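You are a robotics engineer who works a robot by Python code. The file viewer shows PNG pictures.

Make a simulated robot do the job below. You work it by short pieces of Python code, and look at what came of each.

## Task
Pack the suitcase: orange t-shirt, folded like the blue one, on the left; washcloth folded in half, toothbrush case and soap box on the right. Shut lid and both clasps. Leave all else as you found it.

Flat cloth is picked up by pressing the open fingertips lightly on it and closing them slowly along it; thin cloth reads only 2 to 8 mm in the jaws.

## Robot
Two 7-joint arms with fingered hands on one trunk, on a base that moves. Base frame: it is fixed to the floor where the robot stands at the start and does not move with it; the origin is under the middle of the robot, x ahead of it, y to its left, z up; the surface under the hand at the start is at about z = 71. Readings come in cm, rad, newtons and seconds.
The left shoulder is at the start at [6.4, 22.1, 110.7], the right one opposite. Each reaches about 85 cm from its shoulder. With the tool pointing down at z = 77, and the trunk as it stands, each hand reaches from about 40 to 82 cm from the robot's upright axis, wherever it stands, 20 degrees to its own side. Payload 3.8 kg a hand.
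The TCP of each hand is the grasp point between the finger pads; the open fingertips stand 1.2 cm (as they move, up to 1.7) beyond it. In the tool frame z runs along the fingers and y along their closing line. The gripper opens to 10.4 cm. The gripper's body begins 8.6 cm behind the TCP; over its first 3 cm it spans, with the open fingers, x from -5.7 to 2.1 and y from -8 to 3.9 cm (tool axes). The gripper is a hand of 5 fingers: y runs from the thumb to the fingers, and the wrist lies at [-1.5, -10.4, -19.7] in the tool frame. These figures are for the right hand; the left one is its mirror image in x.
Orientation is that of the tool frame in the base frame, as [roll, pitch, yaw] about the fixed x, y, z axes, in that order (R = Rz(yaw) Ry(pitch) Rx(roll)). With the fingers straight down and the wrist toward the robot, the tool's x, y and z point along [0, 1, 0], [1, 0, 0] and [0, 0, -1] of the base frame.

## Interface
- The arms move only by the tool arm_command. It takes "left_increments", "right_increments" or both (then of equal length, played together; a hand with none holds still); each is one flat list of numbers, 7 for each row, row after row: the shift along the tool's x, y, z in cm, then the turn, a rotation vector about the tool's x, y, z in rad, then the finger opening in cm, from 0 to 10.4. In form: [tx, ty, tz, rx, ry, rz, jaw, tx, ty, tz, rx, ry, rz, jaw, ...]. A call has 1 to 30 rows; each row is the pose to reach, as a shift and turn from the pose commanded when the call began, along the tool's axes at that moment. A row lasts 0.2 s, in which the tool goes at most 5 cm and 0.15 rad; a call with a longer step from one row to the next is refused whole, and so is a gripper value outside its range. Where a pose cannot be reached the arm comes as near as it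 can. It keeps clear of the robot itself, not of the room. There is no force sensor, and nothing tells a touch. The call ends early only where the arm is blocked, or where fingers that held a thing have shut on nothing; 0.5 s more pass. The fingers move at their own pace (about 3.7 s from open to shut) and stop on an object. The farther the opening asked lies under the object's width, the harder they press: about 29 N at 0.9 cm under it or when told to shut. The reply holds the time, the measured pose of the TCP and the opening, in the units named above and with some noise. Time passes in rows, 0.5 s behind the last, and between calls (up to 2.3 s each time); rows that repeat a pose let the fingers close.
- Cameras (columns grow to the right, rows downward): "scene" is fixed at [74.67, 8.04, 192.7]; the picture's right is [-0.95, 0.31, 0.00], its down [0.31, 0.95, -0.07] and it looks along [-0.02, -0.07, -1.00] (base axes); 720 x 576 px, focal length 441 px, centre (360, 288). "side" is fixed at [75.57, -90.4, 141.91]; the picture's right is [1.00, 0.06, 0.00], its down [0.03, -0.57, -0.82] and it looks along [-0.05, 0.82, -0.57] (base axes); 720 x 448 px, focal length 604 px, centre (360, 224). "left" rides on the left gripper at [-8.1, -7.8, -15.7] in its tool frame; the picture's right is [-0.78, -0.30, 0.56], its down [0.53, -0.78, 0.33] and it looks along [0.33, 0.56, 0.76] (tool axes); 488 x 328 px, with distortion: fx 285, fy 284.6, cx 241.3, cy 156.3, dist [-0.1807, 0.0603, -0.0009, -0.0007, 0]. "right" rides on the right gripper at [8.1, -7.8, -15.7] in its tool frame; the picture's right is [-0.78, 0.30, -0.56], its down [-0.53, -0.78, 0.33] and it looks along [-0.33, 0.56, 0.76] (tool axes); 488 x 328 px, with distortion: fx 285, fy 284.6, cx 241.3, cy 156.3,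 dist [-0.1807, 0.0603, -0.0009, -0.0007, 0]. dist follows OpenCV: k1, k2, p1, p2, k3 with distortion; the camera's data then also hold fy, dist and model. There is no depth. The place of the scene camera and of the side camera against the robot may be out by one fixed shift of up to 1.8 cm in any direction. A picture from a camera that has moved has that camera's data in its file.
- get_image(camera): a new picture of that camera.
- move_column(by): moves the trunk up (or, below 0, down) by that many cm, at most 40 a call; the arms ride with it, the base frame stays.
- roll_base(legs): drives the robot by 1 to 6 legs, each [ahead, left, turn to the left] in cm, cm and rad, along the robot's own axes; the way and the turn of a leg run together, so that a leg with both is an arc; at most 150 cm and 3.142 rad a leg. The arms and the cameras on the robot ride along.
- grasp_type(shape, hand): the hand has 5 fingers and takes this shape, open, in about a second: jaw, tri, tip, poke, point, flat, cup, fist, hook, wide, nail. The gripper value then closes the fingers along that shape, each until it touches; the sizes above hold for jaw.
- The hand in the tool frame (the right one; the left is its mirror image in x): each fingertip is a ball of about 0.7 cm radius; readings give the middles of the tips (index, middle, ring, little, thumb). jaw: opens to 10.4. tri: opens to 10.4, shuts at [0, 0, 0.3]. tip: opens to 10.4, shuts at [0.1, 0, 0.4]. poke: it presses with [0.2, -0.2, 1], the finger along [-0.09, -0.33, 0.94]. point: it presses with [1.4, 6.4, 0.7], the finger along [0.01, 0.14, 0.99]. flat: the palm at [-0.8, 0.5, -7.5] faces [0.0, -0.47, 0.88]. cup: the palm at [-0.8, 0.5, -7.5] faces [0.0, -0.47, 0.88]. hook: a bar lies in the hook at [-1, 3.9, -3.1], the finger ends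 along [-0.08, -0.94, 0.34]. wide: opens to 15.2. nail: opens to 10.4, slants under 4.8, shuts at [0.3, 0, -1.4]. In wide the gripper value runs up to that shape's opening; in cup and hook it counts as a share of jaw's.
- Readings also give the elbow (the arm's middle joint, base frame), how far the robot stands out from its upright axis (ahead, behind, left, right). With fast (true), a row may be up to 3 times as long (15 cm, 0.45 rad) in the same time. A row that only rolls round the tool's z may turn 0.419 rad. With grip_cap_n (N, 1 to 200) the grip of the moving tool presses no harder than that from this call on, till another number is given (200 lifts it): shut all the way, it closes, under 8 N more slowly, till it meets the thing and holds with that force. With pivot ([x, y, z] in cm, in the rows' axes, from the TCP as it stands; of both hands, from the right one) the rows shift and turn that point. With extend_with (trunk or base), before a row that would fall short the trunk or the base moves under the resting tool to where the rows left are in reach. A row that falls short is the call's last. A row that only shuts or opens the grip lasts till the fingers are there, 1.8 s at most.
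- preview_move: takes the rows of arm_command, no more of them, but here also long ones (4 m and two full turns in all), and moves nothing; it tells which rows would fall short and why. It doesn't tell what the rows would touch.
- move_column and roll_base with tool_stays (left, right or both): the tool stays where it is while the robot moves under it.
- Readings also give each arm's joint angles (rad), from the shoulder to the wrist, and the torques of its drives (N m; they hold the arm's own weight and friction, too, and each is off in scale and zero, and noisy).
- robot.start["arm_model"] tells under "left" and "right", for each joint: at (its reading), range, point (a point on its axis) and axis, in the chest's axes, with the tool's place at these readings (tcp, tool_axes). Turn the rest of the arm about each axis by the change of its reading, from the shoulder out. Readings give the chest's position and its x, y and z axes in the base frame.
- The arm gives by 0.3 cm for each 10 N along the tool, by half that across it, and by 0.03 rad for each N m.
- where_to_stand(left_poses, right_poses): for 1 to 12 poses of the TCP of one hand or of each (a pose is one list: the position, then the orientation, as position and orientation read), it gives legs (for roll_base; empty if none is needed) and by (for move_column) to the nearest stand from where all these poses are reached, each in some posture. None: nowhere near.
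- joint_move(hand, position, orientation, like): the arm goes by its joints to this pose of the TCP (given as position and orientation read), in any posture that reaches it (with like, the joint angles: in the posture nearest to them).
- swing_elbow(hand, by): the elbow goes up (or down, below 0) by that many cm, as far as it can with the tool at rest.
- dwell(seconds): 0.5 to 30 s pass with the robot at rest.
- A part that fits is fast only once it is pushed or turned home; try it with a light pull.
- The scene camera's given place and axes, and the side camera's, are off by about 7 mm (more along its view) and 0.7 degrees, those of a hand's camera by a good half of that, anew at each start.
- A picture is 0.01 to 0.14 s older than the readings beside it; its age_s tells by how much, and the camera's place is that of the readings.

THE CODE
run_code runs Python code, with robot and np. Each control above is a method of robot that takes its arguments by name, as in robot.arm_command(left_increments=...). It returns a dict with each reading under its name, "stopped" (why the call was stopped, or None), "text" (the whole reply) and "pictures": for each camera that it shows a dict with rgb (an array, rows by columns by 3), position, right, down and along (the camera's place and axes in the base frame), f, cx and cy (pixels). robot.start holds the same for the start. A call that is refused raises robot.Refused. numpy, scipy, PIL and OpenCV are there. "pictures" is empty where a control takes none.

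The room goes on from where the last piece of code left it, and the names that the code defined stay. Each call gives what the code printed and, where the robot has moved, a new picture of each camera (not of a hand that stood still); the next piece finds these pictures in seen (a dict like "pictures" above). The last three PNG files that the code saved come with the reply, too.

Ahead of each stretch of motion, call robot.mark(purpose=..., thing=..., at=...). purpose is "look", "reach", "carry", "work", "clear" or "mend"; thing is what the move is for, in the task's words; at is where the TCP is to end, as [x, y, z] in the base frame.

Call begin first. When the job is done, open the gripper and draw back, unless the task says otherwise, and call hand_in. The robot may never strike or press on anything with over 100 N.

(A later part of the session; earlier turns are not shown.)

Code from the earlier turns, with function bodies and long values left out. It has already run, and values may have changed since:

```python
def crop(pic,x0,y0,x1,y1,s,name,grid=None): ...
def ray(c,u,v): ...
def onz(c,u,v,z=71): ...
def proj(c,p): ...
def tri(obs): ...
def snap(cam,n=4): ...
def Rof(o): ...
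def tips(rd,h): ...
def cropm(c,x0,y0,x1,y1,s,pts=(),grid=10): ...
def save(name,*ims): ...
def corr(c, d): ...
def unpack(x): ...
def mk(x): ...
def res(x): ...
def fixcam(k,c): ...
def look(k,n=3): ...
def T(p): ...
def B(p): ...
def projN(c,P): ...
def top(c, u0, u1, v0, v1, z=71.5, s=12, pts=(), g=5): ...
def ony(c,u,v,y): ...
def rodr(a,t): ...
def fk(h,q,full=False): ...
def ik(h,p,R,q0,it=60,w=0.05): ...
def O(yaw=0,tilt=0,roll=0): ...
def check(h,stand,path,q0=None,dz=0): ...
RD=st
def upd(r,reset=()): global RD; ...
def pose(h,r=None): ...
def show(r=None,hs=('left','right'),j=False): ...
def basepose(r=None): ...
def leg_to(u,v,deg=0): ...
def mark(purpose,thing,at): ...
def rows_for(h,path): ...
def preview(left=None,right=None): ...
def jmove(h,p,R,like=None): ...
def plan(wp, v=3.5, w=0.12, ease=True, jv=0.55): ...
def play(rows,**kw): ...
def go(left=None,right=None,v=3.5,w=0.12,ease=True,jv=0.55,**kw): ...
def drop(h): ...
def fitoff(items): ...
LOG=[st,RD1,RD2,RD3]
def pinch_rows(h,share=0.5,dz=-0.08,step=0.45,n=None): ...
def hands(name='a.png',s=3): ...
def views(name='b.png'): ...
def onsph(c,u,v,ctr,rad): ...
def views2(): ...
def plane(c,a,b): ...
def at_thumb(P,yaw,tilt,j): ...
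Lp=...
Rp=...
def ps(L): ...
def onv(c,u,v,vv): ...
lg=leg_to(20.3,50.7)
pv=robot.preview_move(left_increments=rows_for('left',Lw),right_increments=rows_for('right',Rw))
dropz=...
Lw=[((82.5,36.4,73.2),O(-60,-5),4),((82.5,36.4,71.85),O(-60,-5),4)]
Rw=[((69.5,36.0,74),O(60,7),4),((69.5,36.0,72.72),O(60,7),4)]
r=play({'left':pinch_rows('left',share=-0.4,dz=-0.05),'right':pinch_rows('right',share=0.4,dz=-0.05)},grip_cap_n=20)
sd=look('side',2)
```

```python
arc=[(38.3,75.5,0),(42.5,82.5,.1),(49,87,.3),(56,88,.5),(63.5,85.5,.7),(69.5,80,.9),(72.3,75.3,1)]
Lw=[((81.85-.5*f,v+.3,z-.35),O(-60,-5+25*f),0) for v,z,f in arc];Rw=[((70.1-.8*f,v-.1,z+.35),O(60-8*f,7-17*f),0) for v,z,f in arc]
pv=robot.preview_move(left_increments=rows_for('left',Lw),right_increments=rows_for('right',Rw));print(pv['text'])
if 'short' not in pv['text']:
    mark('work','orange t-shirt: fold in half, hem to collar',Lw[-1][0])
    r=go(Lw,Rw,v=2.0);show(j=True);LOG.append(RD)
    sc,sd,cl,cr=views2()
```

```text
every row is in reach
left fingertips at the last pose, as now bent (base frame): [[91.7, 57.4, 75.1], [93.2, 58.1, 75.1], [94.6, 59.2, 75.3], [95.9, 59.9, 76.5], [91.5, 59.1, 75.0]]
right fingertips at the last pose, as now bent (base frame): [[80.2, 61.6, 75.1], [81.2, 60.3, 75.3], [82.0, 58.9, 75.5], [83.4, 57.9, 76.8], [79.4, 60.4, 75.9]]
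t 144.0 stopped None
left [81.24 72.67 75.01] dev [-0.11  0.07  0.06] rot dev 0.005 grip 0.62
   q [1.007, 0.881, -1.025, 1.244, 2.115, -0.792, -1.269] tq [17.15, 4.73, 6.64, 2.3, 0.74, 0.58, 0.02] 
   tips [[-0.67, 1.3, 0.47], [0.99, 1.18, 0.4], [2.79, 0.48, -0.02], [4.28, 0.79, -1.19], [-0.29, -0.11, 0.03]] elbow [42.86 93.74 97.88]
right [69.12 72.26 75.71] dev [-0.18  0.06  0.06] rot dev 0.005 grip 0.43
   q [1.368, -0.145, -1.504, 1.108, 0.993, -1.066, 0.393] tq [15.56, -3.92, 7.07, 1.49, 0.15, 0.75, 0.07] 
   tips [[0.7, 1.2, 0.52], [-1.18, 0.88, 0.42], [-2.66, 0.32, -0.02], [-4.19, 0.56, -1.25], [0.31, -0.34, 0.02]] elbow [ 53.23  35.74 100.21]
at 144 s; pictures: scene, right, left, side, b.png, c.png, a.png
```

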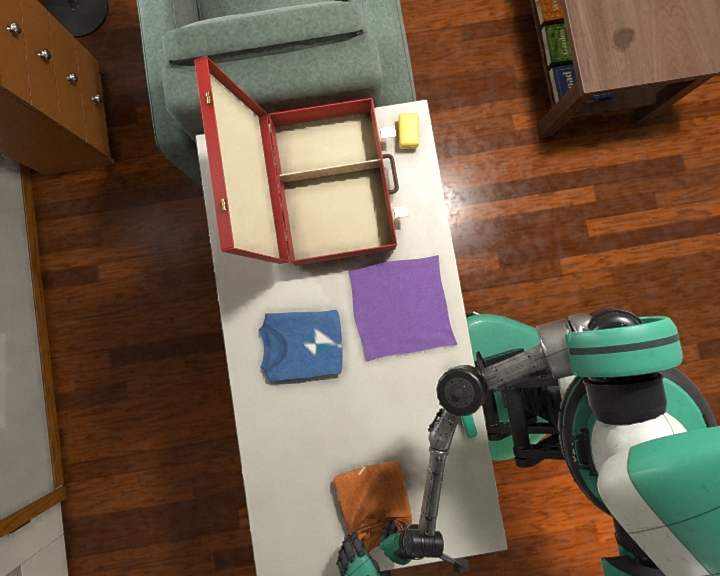

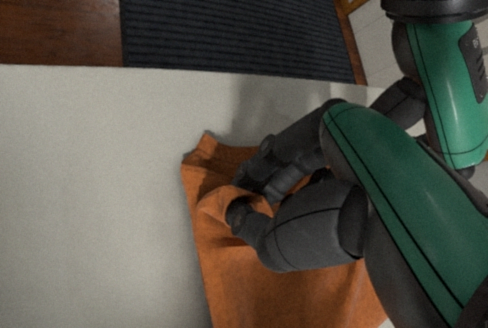

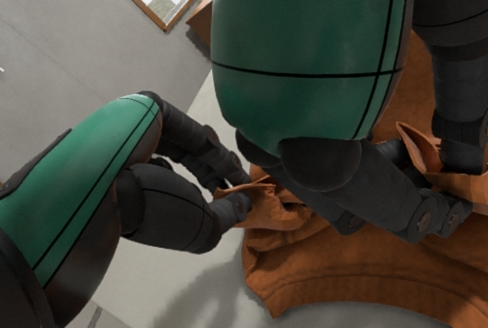

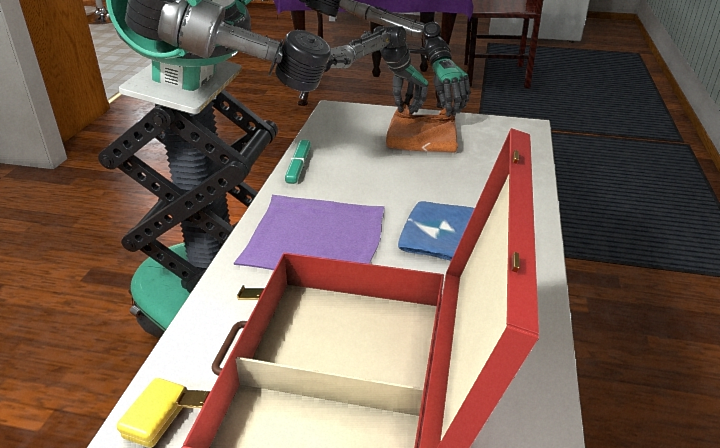

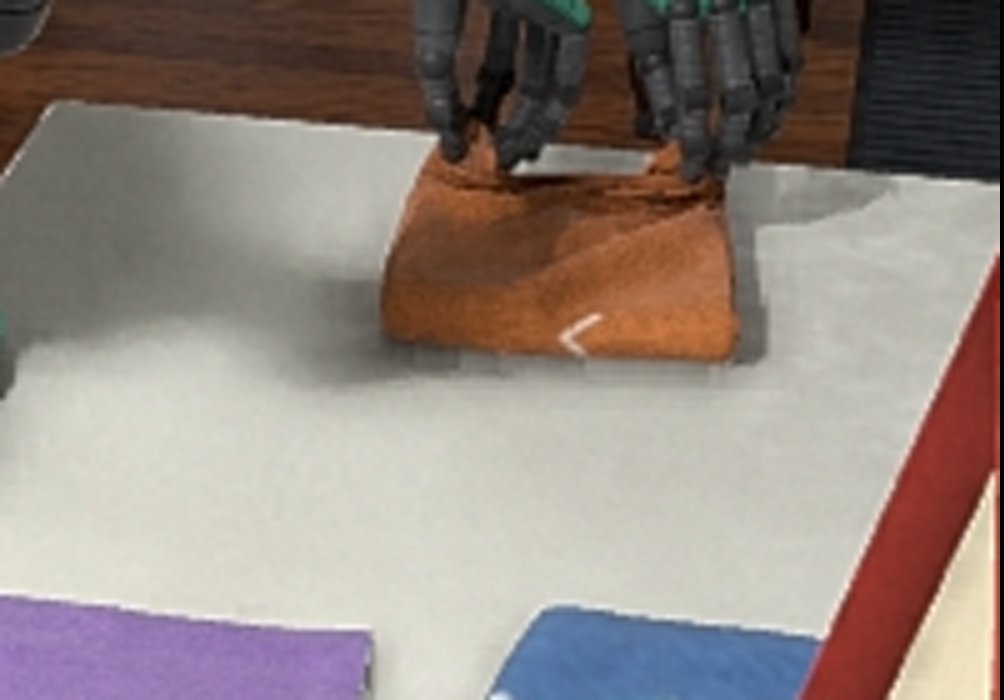

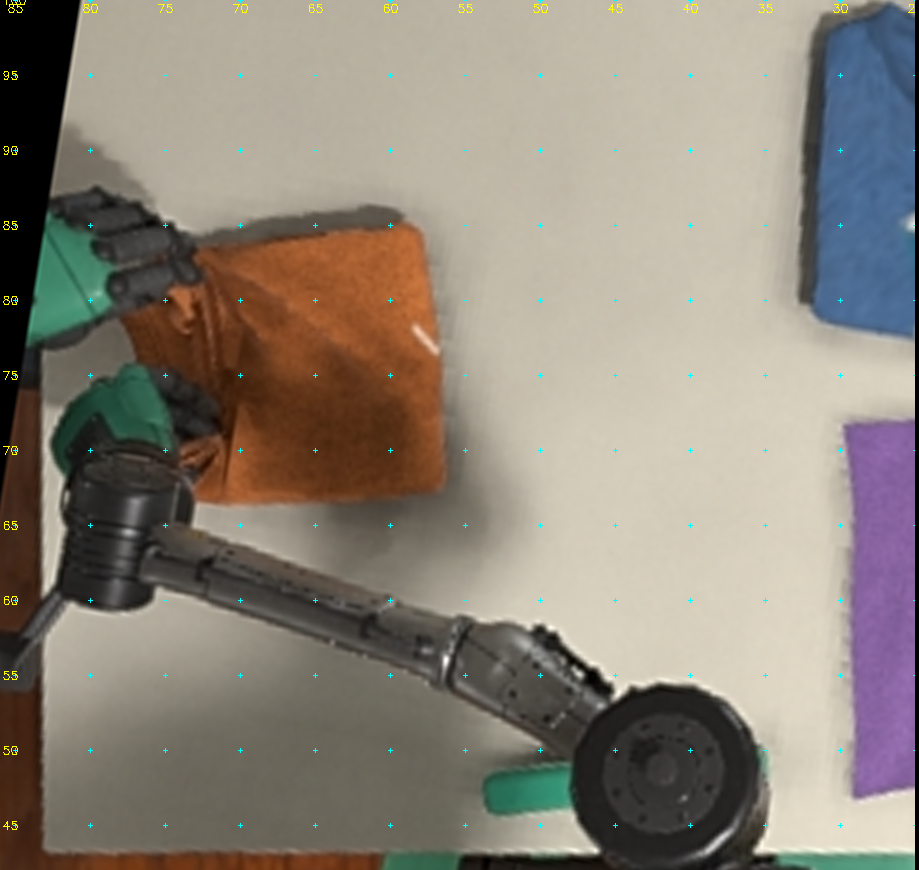

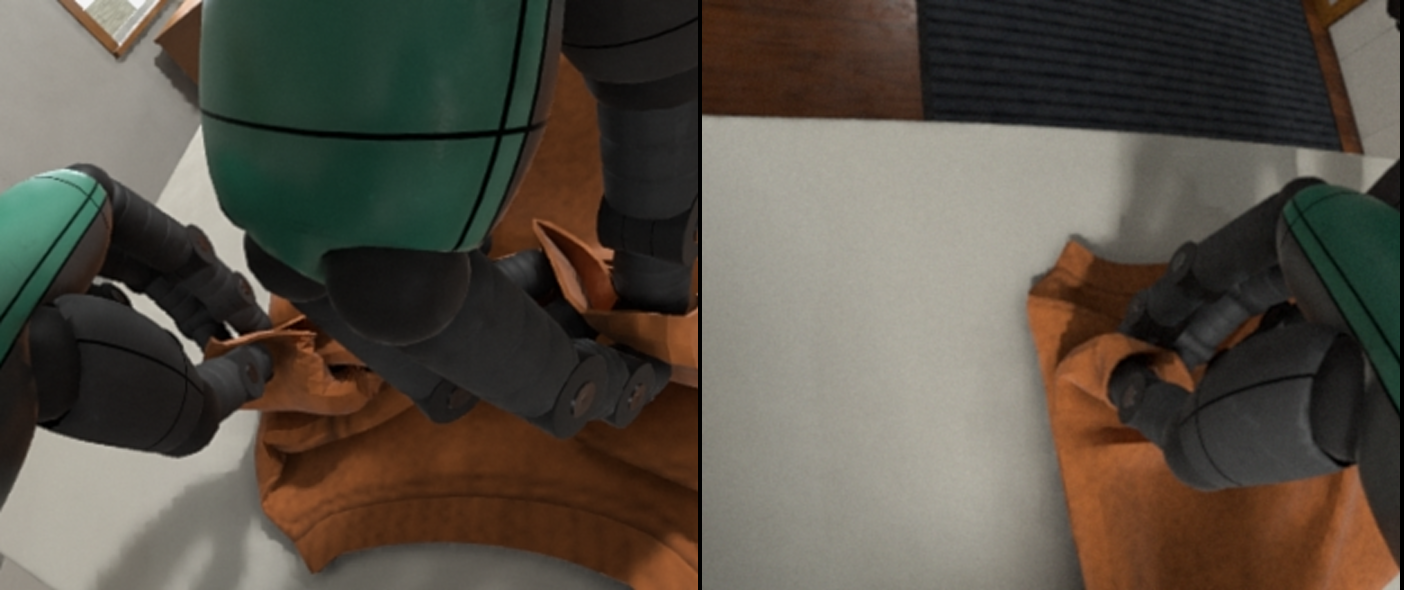

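```python
Lw=[((80.9,74.2,74.5),O(-60,14),2.8),((80.5,77.8,73.9),O(-60,4),3.4),((80.5,78,79.5),O(-62,3),4.5)]
Rw=[((69.5,73.8,75.2),O(52,-4),2.8),((69.9,77.6,74.6),O(52,6),3.4),((68.5,77,80.2),O(48,6),4.5)]
pv=robot.preview_move(left_increments=rows_for('left',Lw),right_increments=rows_for('right',Rw));print(pv['text'])
if 'short' not in pv['text']:
    mark('clear','orange t-shirt: let go of the hem',Lw[-1][0])
    r=go(Lw,Rw,v=[0.8,0.8,1.8],w=0.08);show(j=True);LOG.append(RD)
    sc,sd,cl,cr=views2()
```

```text
every row is in reach
left fingertips at the last pose, as now bent (base frame): [[91.6, 62.9, 79.1], [93.0, 63.6, 79.2], [94.5, 64.8, 79.6], [96.0, 65.1, 80.8], [91.5, 64.4, 79.5]]
right fingertips at the last pose, as now bent (base frame): [[80.2, 66.6, 79.9], [81.1, 64.9, 80.0], [81.7, 63.4, 80.3], [82.6, 62.2, 81.6], [79.2, 65.3, 80.3]]
t 147.4 stopped None
left [80.31 78.11 79.55] dev [-0.19  0.11  0.05] rot dev 0.006 grip 4.41
   q [1.232, 0.949, -1.127, 1.283, 1.854, -1.035, -0.986] tq [16.97, 2.9, 7.5, 1.13, 0.86, 0.4, -0.01] 
   tips [[-0.64, 2.86, 0.45], [1.02, 2.87, 0.4], [2.82, 3.03, 0.04], [4.27, 3.24, -1.24], [-0.05, -3.15, 0.32]] elbow [ 43.97  95.03 102.32]
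right [68.36 77.01 80.31] dev [-0.14  0.01  0.11] rot dev 0.004 grip 4.49
   q [1.344, -0.108, -1.487, 1.325, 0.672, -0.976, 0.721] tq [14.44, -4.11, 7.34, 1.47, -0.2, 0.79, 0.04] 
   tips [[0.59, 2.98, 0.41], [-1.06, 3.08, 0.45], [-2.79, 3.0, 0.0], [-4.23, 3.23, -1.28], [-0.01, -2.99, 0.27]] elbow [53.28 34.73 99.49]
at 147 s; pictures: scene, right, left, side, b.png, c.png, a.png
```

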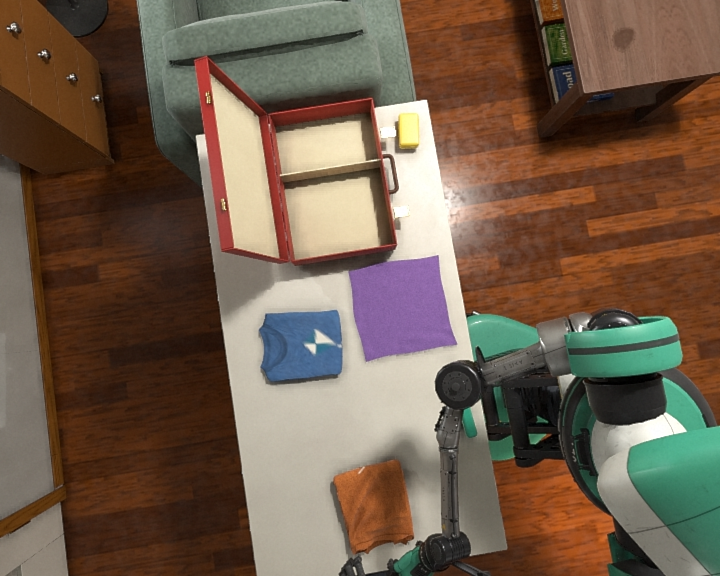

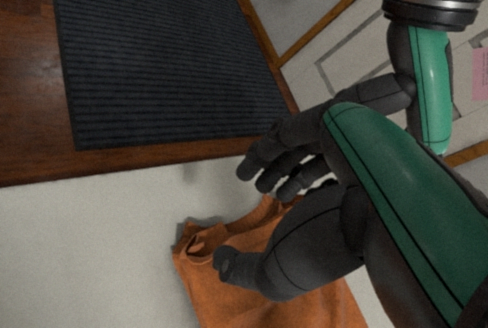

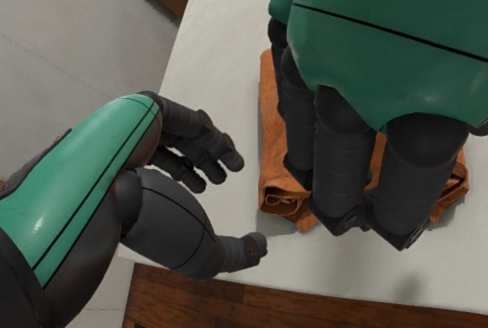

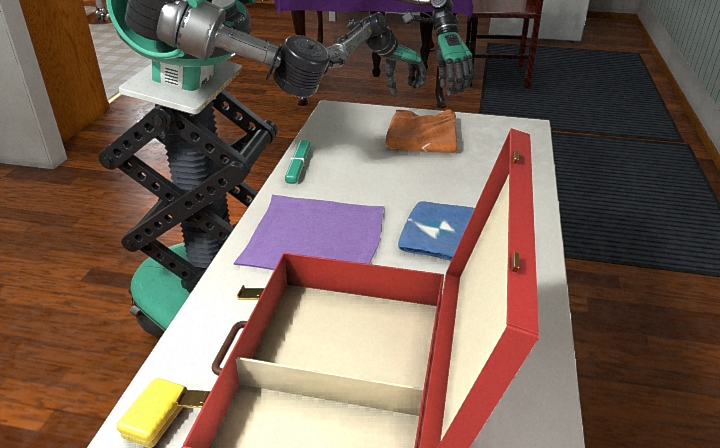

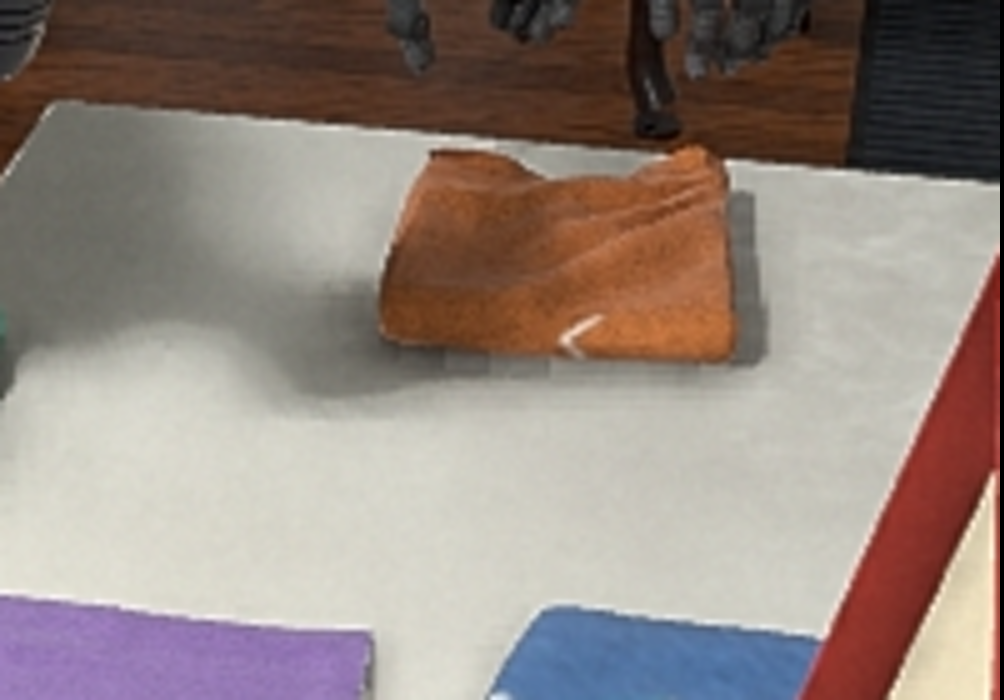

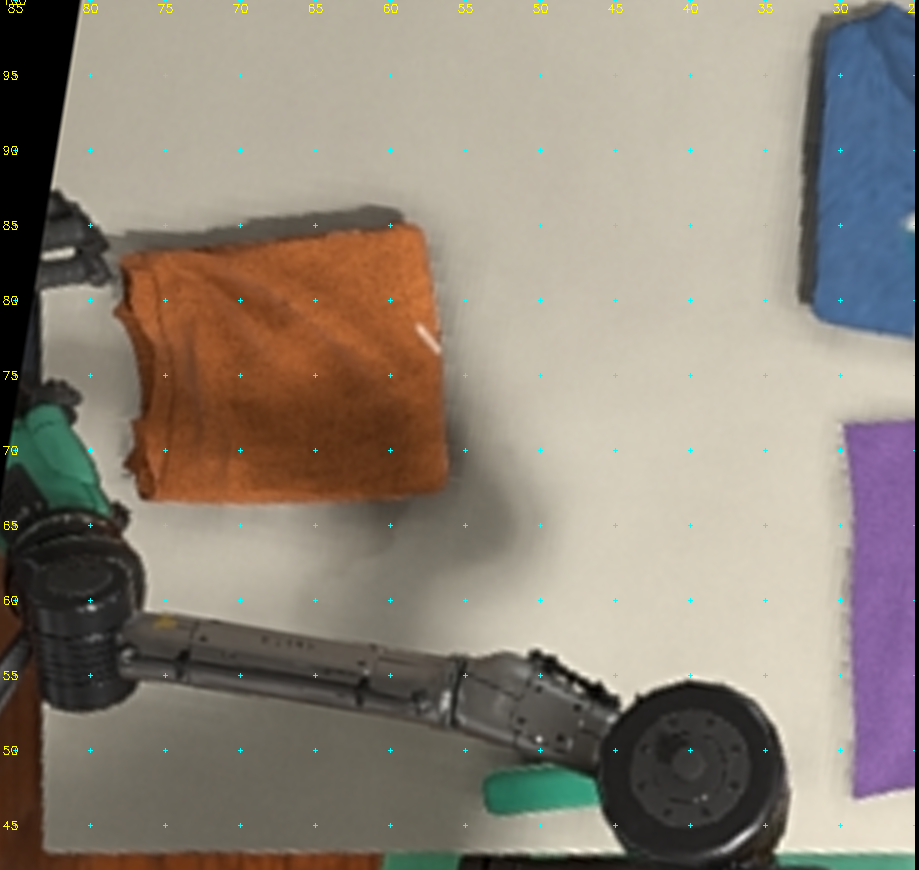

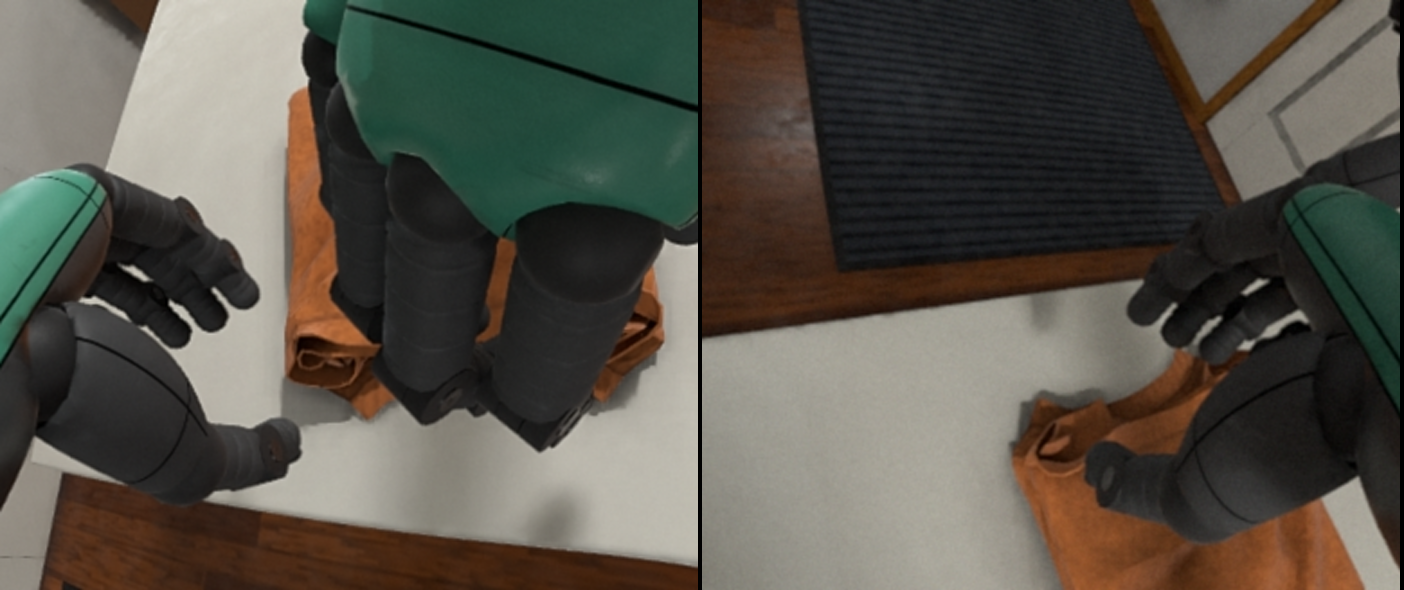

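```python
Lw=[((79.5,72,82),O(-68,0),5),((76,61,81),O(-84,-7),5),((75.4,57.6,77.5),O(-88,-10),5)]
Rw=[((62,63,85),O(38,6),4.5),((58,44,89),O(25,6),4.5),((57,32,90),O(15,6),4.5)]
pv=robot.preview_move(left_increments=rows_for('left',Lw+[((75.4,57.6,72.4),O(-88,-10),5),((75.4,66,84),O(-88,0),0),((73,72,100),O(-70,0),0),((68,62,104),O(-5,0),0)]),right_increments=rows_for('right',Rw+Rw[-1:]*4));print(pv['text'])
if 'short' not in pv['text']:
    mark('reach','folded orange t-shirt',Lw[-1][0])
    r=go(Lw,Rw,v=[3.5,3.5,3]);show(j=True);LOG.append(RD)
    sd=look('side',3);cl=look('left',3)
    save('a.png',cropm(cl,120,60,480,328,2.6,dropz('left',70.9),grid=20))
    save('b.png',cropm(sd,370,70,480,170,8,list(tips(RD,'left'))))
```

```text
right hand would fall short: row 2, 3, 4, 5, 6, 7 (row 2: joint 4 at its end (1 is at the shoulder); short by 4.1 cm and 0.052 rad; the last pose is in reach with the trunk moved by 10.0 cm; with extend_with the robot looks for a place from which the rows are in reach)
left fingertips at the last pose, as now bent (base frame): [[79.5, 49.3, 103.6], [79.9, 50.9, 103.6], [80.4, 52.5, 104.0], [80.9, 54.0, 105.2], [73.8, 51.3, 103.7]]
right fingertips at the last pose, as now bent (base frame): [[64.2, 23.5, 90.0], [64.3, 21.9, 90.0], [64.5, 20.2, 90.4], [64.7, 18.7, 91.6], [58.3, 22.3, 89.5]]
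at 147 s; pictures: scene, side
```

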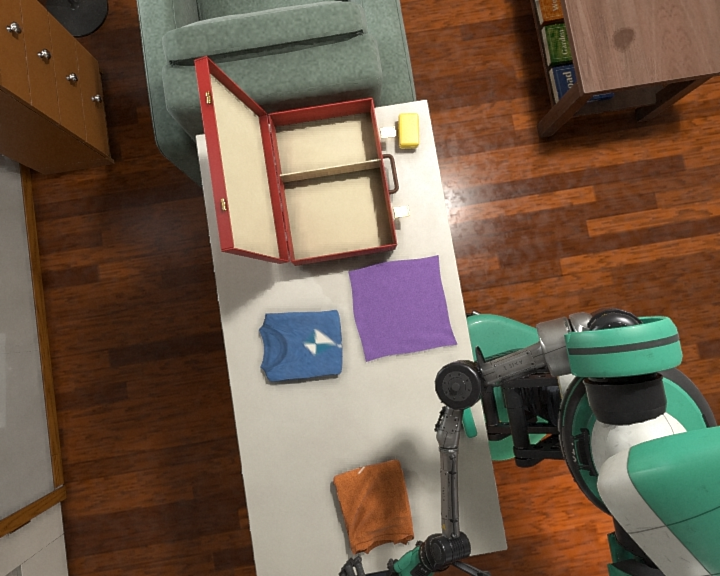

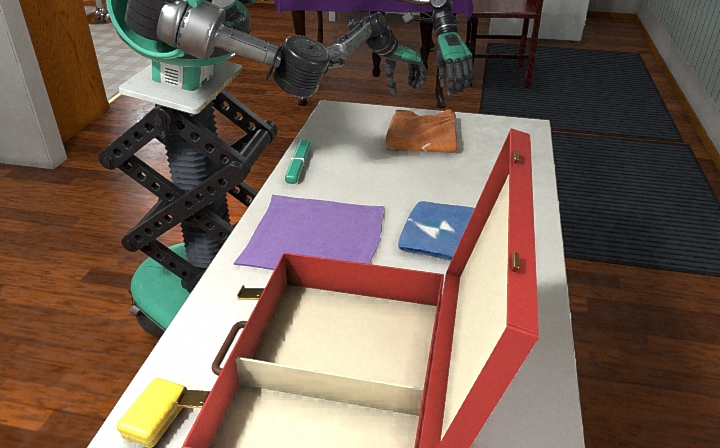

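```python
Rw=[((64,63,85),O(40,4),4.5),((63,44,88),O(32,2),4.5),((63,28,89),O(25,0),4.5)]
pv=robot.preview_move(left_increments=rows_for('left',Lw+[((75.4,57.6,72.4),O(-88,-10),5),((75.4,66,84),O(-88,0),0),((73,72,100),O(-70,0),0),((68,62,104),O(-5,0),0)]),right_increments=rows_for('right',Rw+Rw[-1:]*4));print(pv['text'])
if 'short' not in pv['text']:
    mark('reach','folded orange t-shirt',Lw[-1][0])
    r=go(Lw,Rw,v=[3.5,3.8,3.5]);show(j=True);LOG.append(RD)
    sd=look('side',3);cl=look('left',3)
    save('a.png',cropm(cl,120,60,480,328,2.6,dropz('left',70.9),grid=20))
    save('b.png',cropm(sd,370,70,480,170,8,list(tips(RD,'left'))))
```

```text
every row is in reach
left fingertips at the last pose, as now bent (base frame): [[79.5, 49.3, 103.6], [79.9, 50.9, 103.6], [80.4, 52.5, 104.0], [80.9, 54.0, 105.2], [73.8, 51.3, 103.7]]
right fingertips at the last pose, as now bent (base frame): [[69.2, 19.1, 88.7], [69.7, 17.5, 88.7], [70.2, 15.9, 89.1], [70.8, 14.5, 90.3], [63.6, 16.9, 88.8]]
t 150.9 stopped None
left [75.27 57.61 77.57] dev [-0.13  0.01  0.07] rot dev 0.005 grip 4.88
   q [1.374, 0.557, -1.353, 1.372, 1.597, -1.175, -0.829] tq [18.74, 0.97, 7.25, 1.83, 0.48, 0.47, -0.01] 
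   tips [[-0.58, 3.21, 0.51], [1.08, 3.16, 0.38], [2.77, 3.22, -0.01], [4.21, 3.53, -1.18], [-0.07, -3.3, 0.28]] elbow [ 51.4   85.91 101.5 ]
right [62.95 28.   89.04] dev [-0.05  0.    0.04] rot dev 0.008 grip 4.49
   q [1.337, 1.559, -1.225, 2.409, 1.203, -0.937, 0.522] tq [7.13, 1.94, 7.03, -1.17, -0.06, 0.84, 0.06] 
   tips [[0.59, 2.98, 0.41], [-1.06, 3.08, 0.45], [-2.79, 3.0, 0.0], [-4.23, 3.23, -1.28], [-0.01, -2.99, 0.27]] elbow [ 30.18  -0.56 110.42]
at 151 s; pictures: scene, right, left, side, a.png, b.png
```

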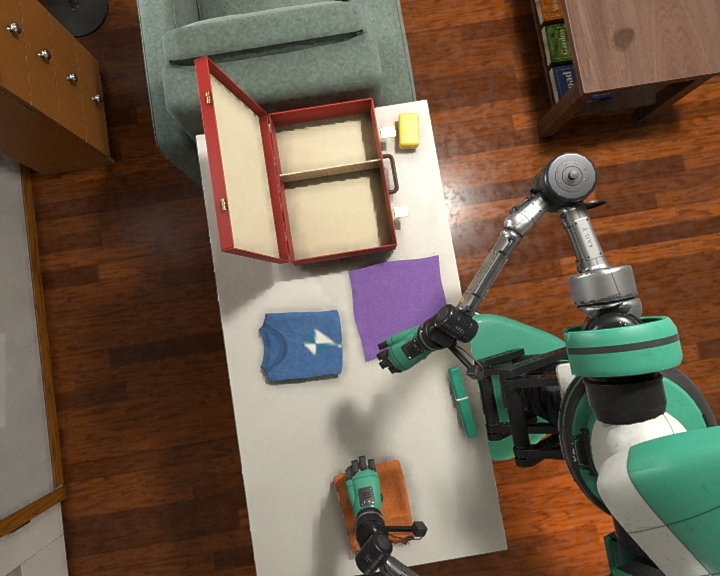

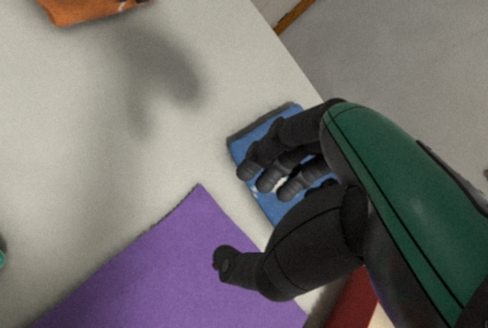

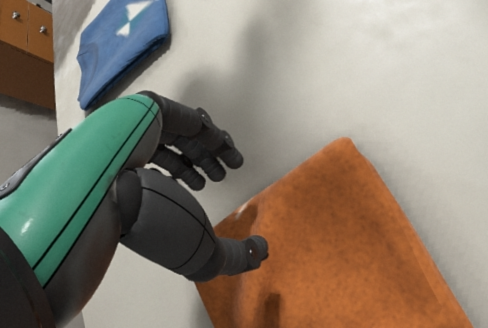

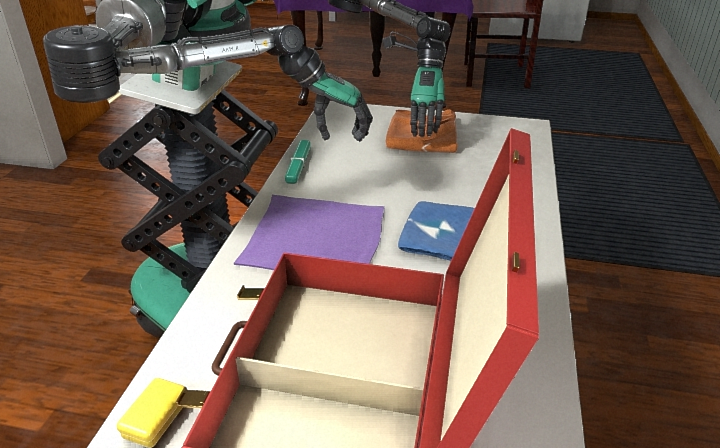

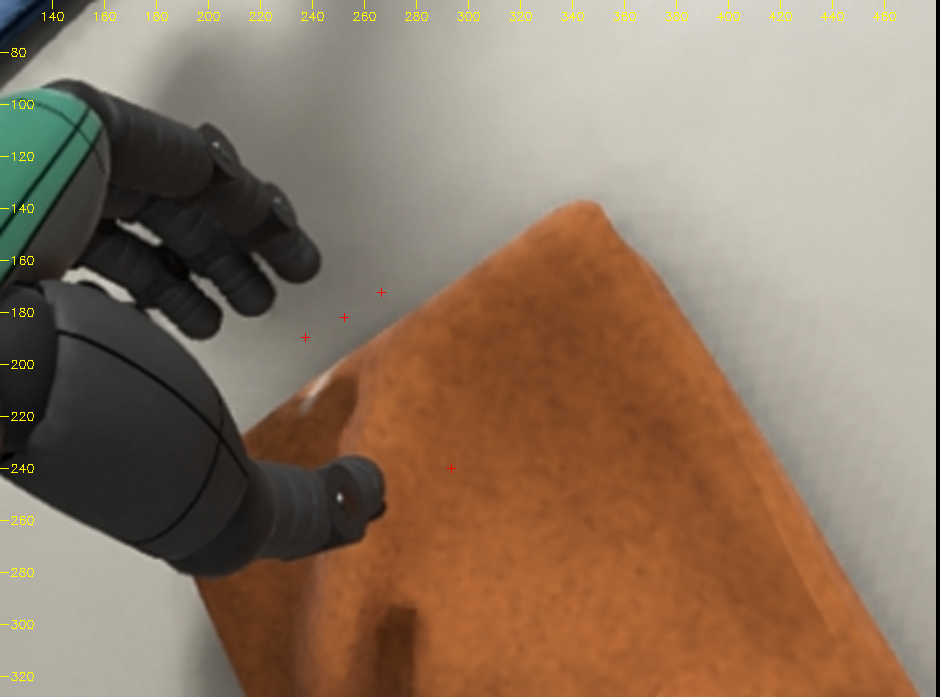

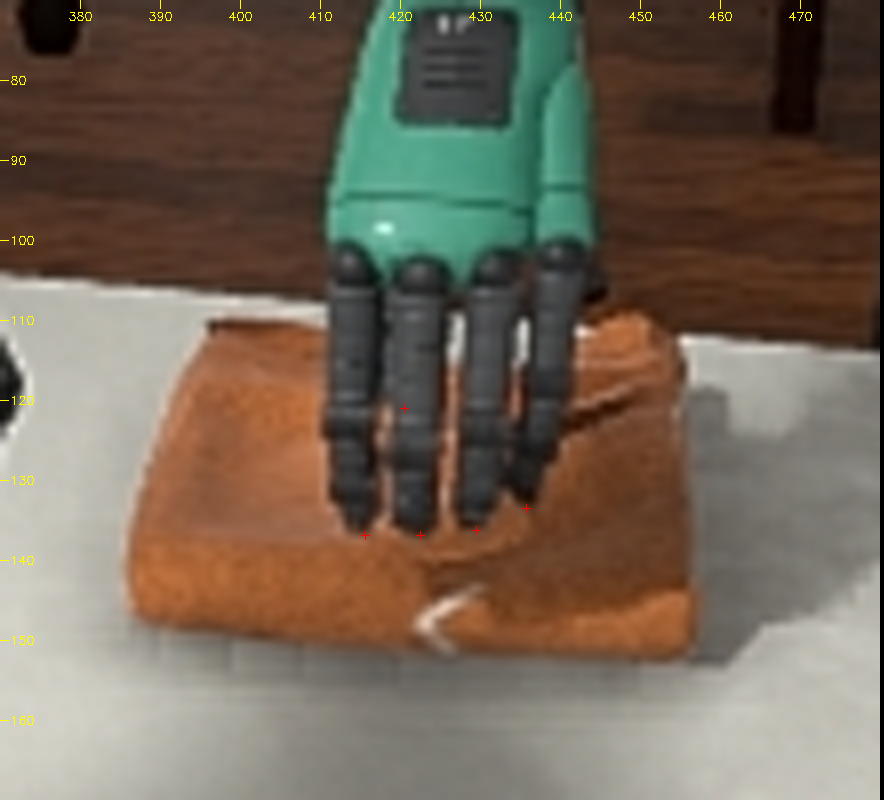

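```python
mark('work','folded orange t-shirt: grip the fold',(75.4,59.3,72.4))
r=go([((75.5,57.6,74.2),O(-88,-10),5),((75.5,57.6,72.35),O(-88,-10),5)],None,v=[1.2,0.5]);show(j=True,hs=('left',));LOG.append(RD)
r=play({'left':pinch_rows('left',share=-0.38,dz=0.0)},grip_cap_n=26);show(j=True,hs=('left',));LOG.append(RD)
sd=look('side',2);cl=look('left',2)
save('a.png',cropm(cl,120,60,480,328,2.2),cropm(sd,370,90,480,170,5))
```

```text
t 152.9 stopped None
left [75.39 57.62 72.44] dev [-0.11  0.02  0.09] rot dev 0.005 grip 4.88
   q [1.318, 0.515, -1.396, 1.283, 1.578, -1.096, -0.892] tq [18.19, 0.02, 6.81, 1.66, 0.43, 0.49, -0.01] 
   tips [[-0.58, 3.21, 0.51], [1.08, 3.16, 0.38], [2.77, 3.22, -0.01], [4.21, 3.53, -1.18], [-0.07, -3.3, 0.28]] elbow [51.29 84.64 99.82]
t 155.6 stopped None
left [75.28 59.36 72.43] dev [-0.16  0.05  0.08] rot dev 0.004 grip 0.78
   q [1.307, 0.557, -1.384, 1.304, 1.588, -1.103, -0.916] tq [18.47, 0.52, 6.75, 1.06, 0.39, 0.26, 0.03] 
   tips [[-0.35, 1.34, 0.4], [1.09, 0.92, 0.35], [2.82, 0.62, 0.05], [4.31, 0.95, -1.19], [0.02, -0.02, -0.11]] elbow [50.68 85.89 99.8 ]
at 156 s; pictures: scene, left, side, a.png
```

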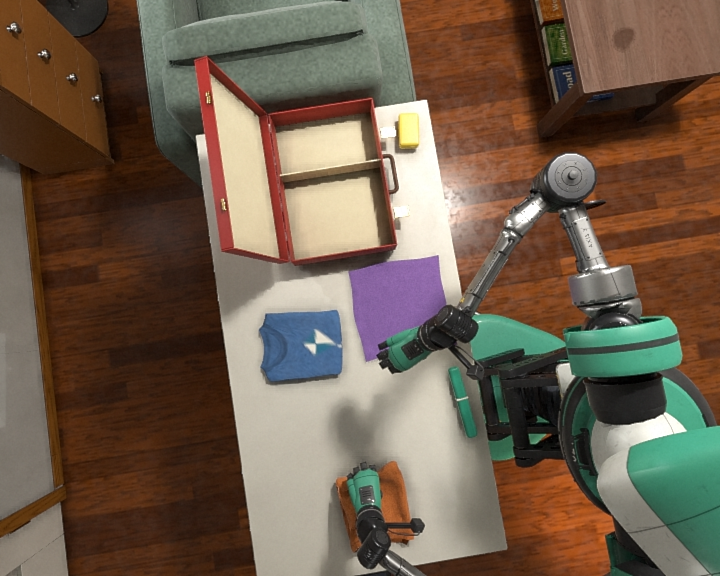

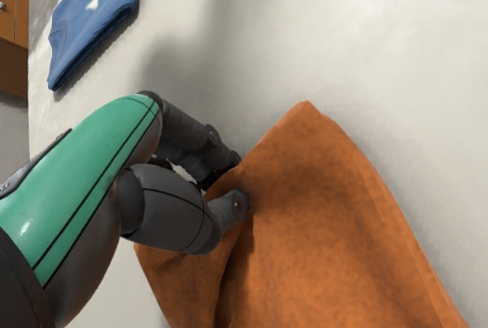

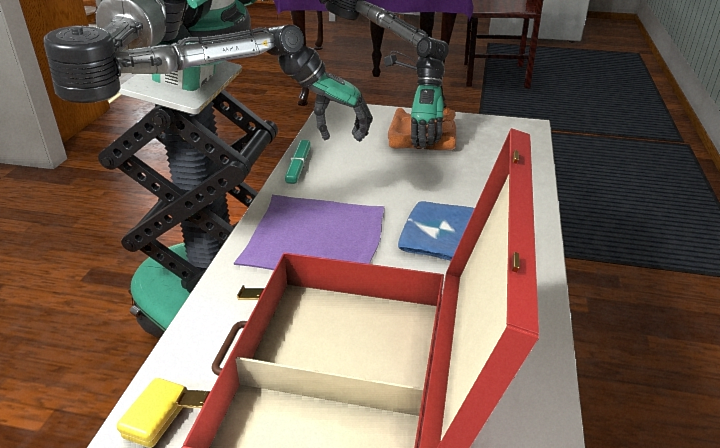

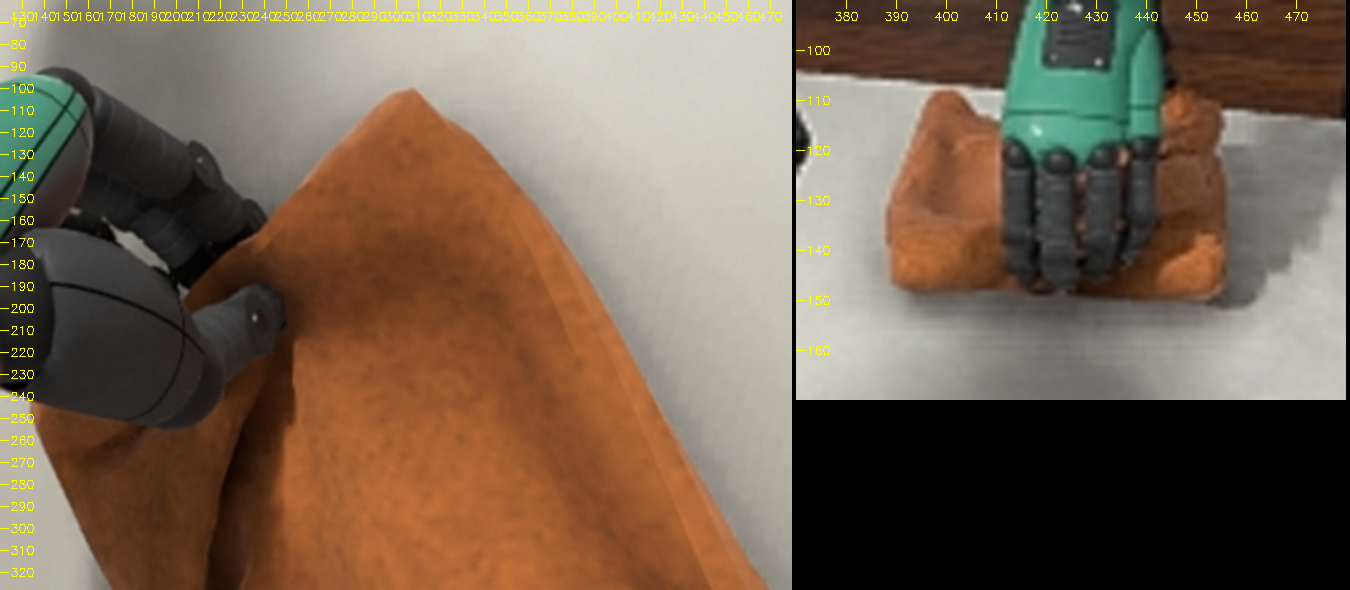

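```python
mark('carry','folded orange t-shirt',(75.4,62,83))
r=go([((75.4,60,76),O(-88,-6),0),((75.4,62,83),O(-88,0),0)],None,v=1.3);show(j=True,hs=('left',));LOG.append(RD)
sd=look('side',2);cl=look('left',2)
save('a.png',cropm(cl,120,60,480,328,2.0,grid=0),cropm(sd,370,60,480,170,5))
```

```text
t 158.3 stopped None
left [75.22 62.07 83.1 ] dev [-0.18  0.07  0.1 ] rot dev 0.003 grip 0.43
   q [1.358, 0.742, -1.225, 1.461, 1.792, -1.201, -0.962] tq [17.66, 0.62, 8.04, 1.34, 0.86, 0.45, 0.0] 
   tips [[-0.69, 1.28, 0.47], [1.09, 0.92, 0.35], [2.72, 0.39, 0.01], [4.26, 0.56, -1.25], [-0.18, -0.04, -0.09]] elbow [ 48.7   90.54 102.6 ]
at 159 s; pictures: scene, left, side, a.png
```

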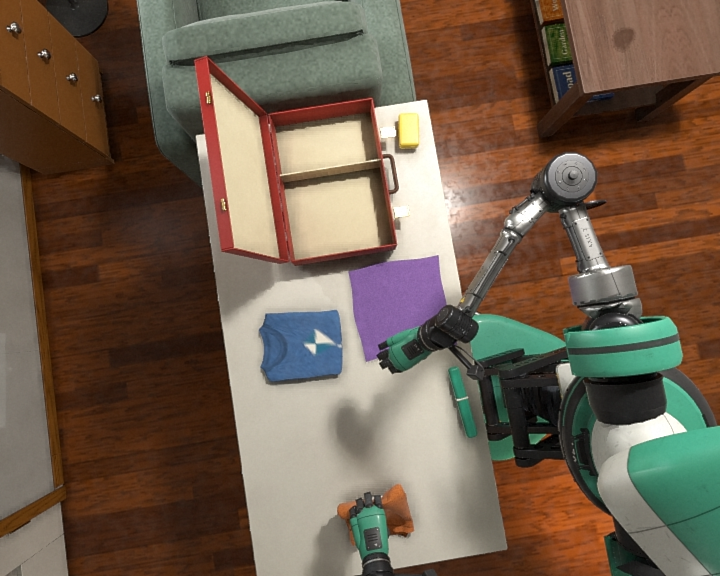

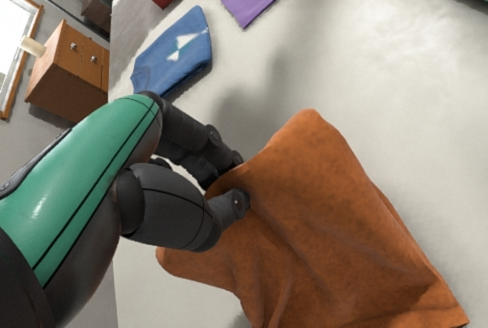

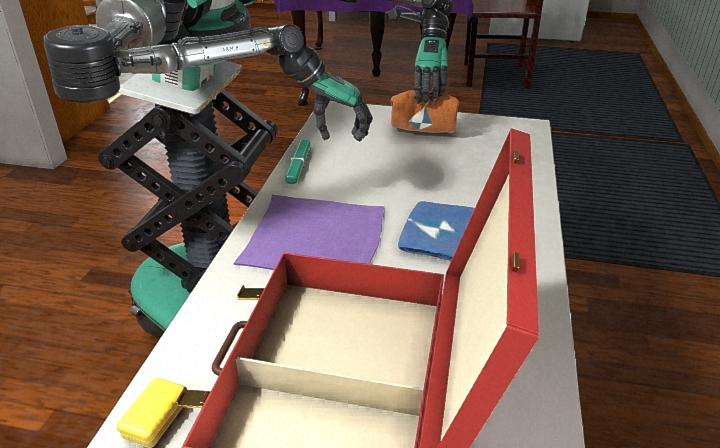

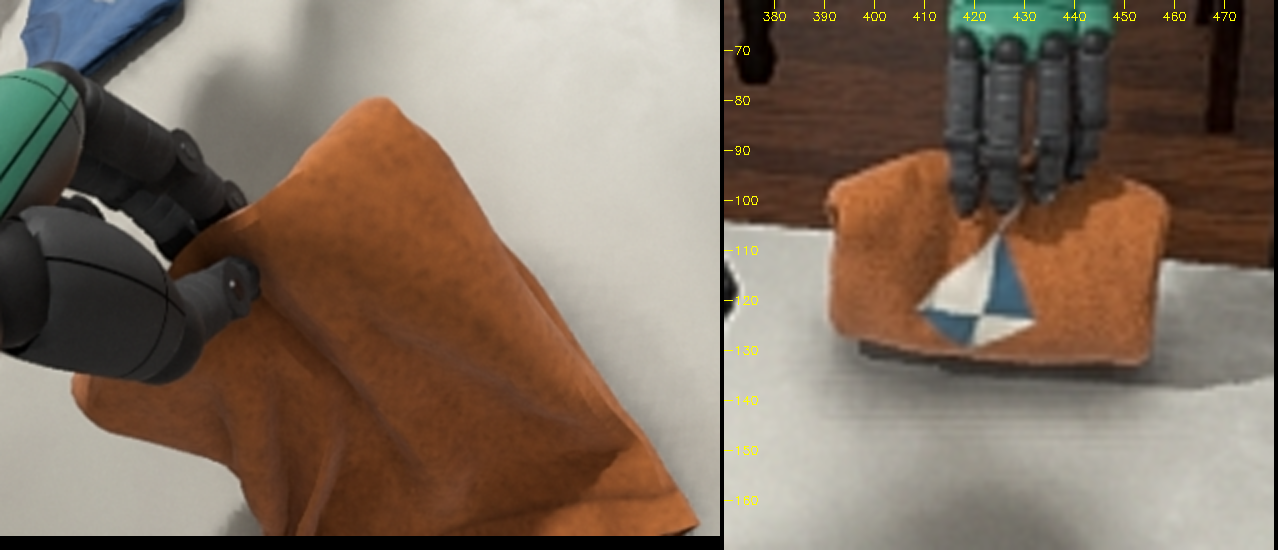

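```python
Lw=[((75,63,91),O(-85,0),0),((74,60,100),O(-60,0),0),((73,49,103.5),O(-8,0),0)]
Rw=[((62.5,25,89.5),O(23,0),4.5),((61.5,19,90.5),O(18,0),4.5),((60,11,92),O(10,0),4.5)]
pv=robot.preview_move(left_increments=rows_for('left',Lw),right_increments=rows_for('right',Rw));print(pv['text'])
if 'short' not in pv['text']:
    mark('carry','folded orange t-shirt',Lw[-1][0])
    r=go(Lw,Rw,v=[1.6,2,2],w=0.085);show(j=True);LOG.append(RD)
    sd=look('side',2);cl=look('left',2)
    save('a.png',cropm(cl,120,60,480,328,2.0,grid=0),cropm(sd,360,0,480,170,4))
```

```text
every row is in reach
left fingertips at the last pose, as now bent (base frame): [[80.7, 35.9, 103.1], [80.9, 37.7, 103.2], [80.9, 39.5, 103.5], [81.5, 40.9, 104.7], [79.6, 36.7, 103.6]]
right fingertips at the last pose, as now bent (base frame): [[63.9, 2.1, 91.7], [63.9, 0.4, 91.7], [63.9, -1.3, 92.1], [64.2, -2.8, 93.3], [57.9, 1.4, 91.8]]
t 163.5 stopped None
left [ 72.84  49.05 103.6 ] dev [-0.16  0.05  0.1 ] rot dev 0.001 grip 0.23
   q [1.888, 0.442, -1.353, 1.798, 1.145, -1.574, 1.173] tq [17.61, 0.27, 7.46, -1.5, -1.26, 0.38, 0.01] 
   tips [[-0.14, 1.34, 0.48], [1.09, 0.82, 0.39], [2.72, 0.39, 0.01], [4.22, 0.48, -1.17], [0.06, -0.02, 0.02]] elbow [ 54.02  82.77 115.1 ]
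right [59.86 10.96 92.08] dev [-0.14 -0.04  0.08] rot dev 0.004 grip 4.49
   q [1.436, 2.016, -1.29, 2.293, 1.573, -0.833, 0.162] tq [2.73, 2.04, 7.53, -2.35, 0.16, 0.94, 0.06] 
   tips [[0.59, 2.98, 0.41], [-1.06, 3.08, 0.45], [-2.79, 3.0, 0.0], [-4.23, 3.23, -1.28], [-0.01, -2.99, 0.27]] elbow [ 17.65   1.   114.7 ]
at 164 s; pictures: scene, right, left, side, a.png
```

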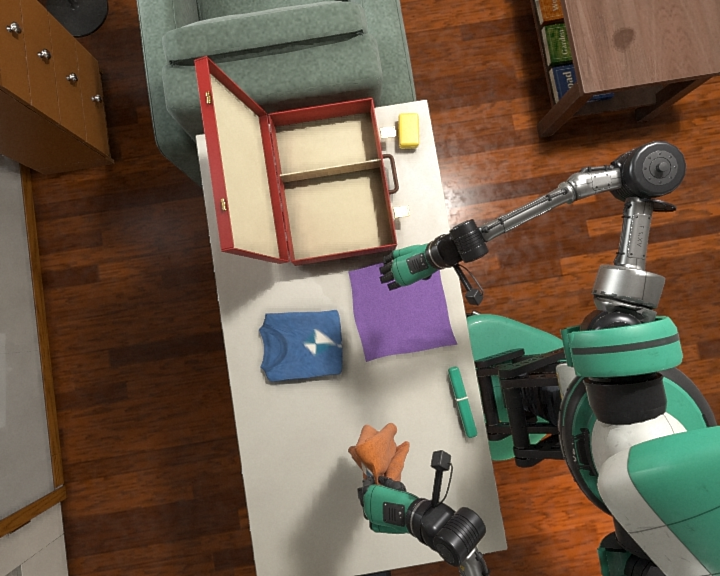

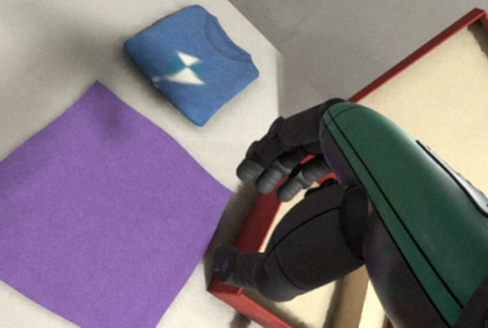

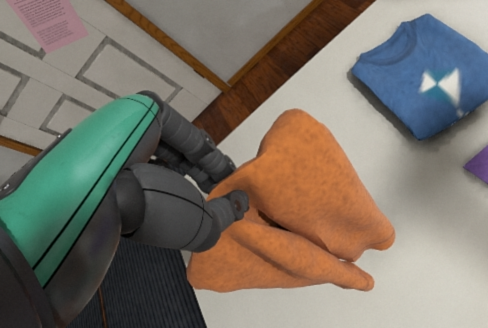

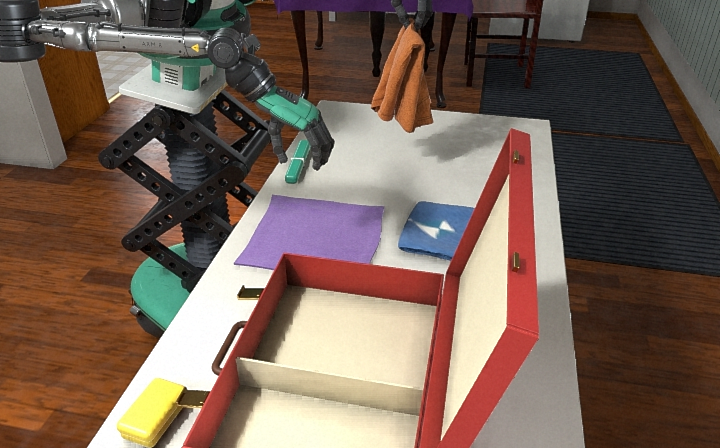

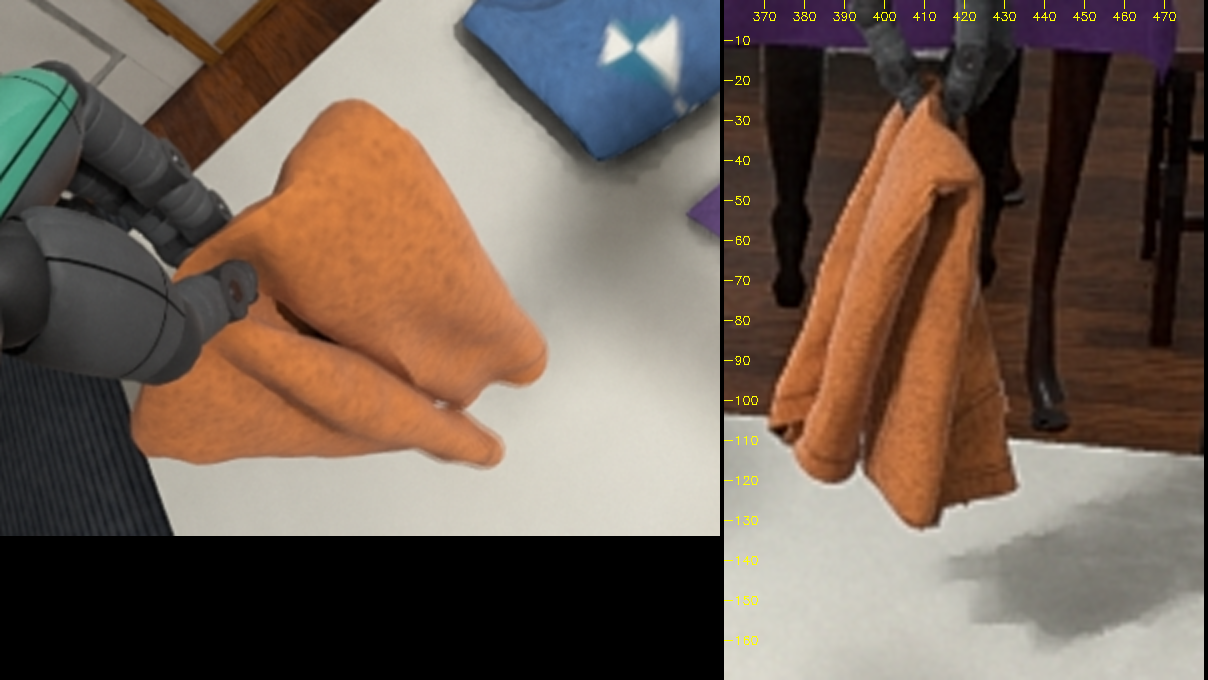

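```python
sc=look('scene',4);sd=look('side',4)
save('a.png',cropm(sc,335,410,425,500,7,grid=10),cropm(sd,360,10,450,140,5,grid=10))
for n,a,b in [('hem -v',(385,119),(392,424)),('hem +v',(373,108),(408,442)),('shoulder -v',(410,131),(366,425)),('collar',(433,122),(349,450))]:
    p,e=tri([(sd,*a),(sc,*b)]);print(n,T(p),e)
```

```text
hem -v [68.45 43.87 85.36] [0.47, 0.47]
hem +v [65.16 48.38 85.72] [0.16, 0.16]
shoulder -v [74.38 43.58 83.2 ] [0.28, 0.28]
collar [79.08 48.54 83.6 ] [0.08, 0.08]
at 165 s; pictures: a.png
```

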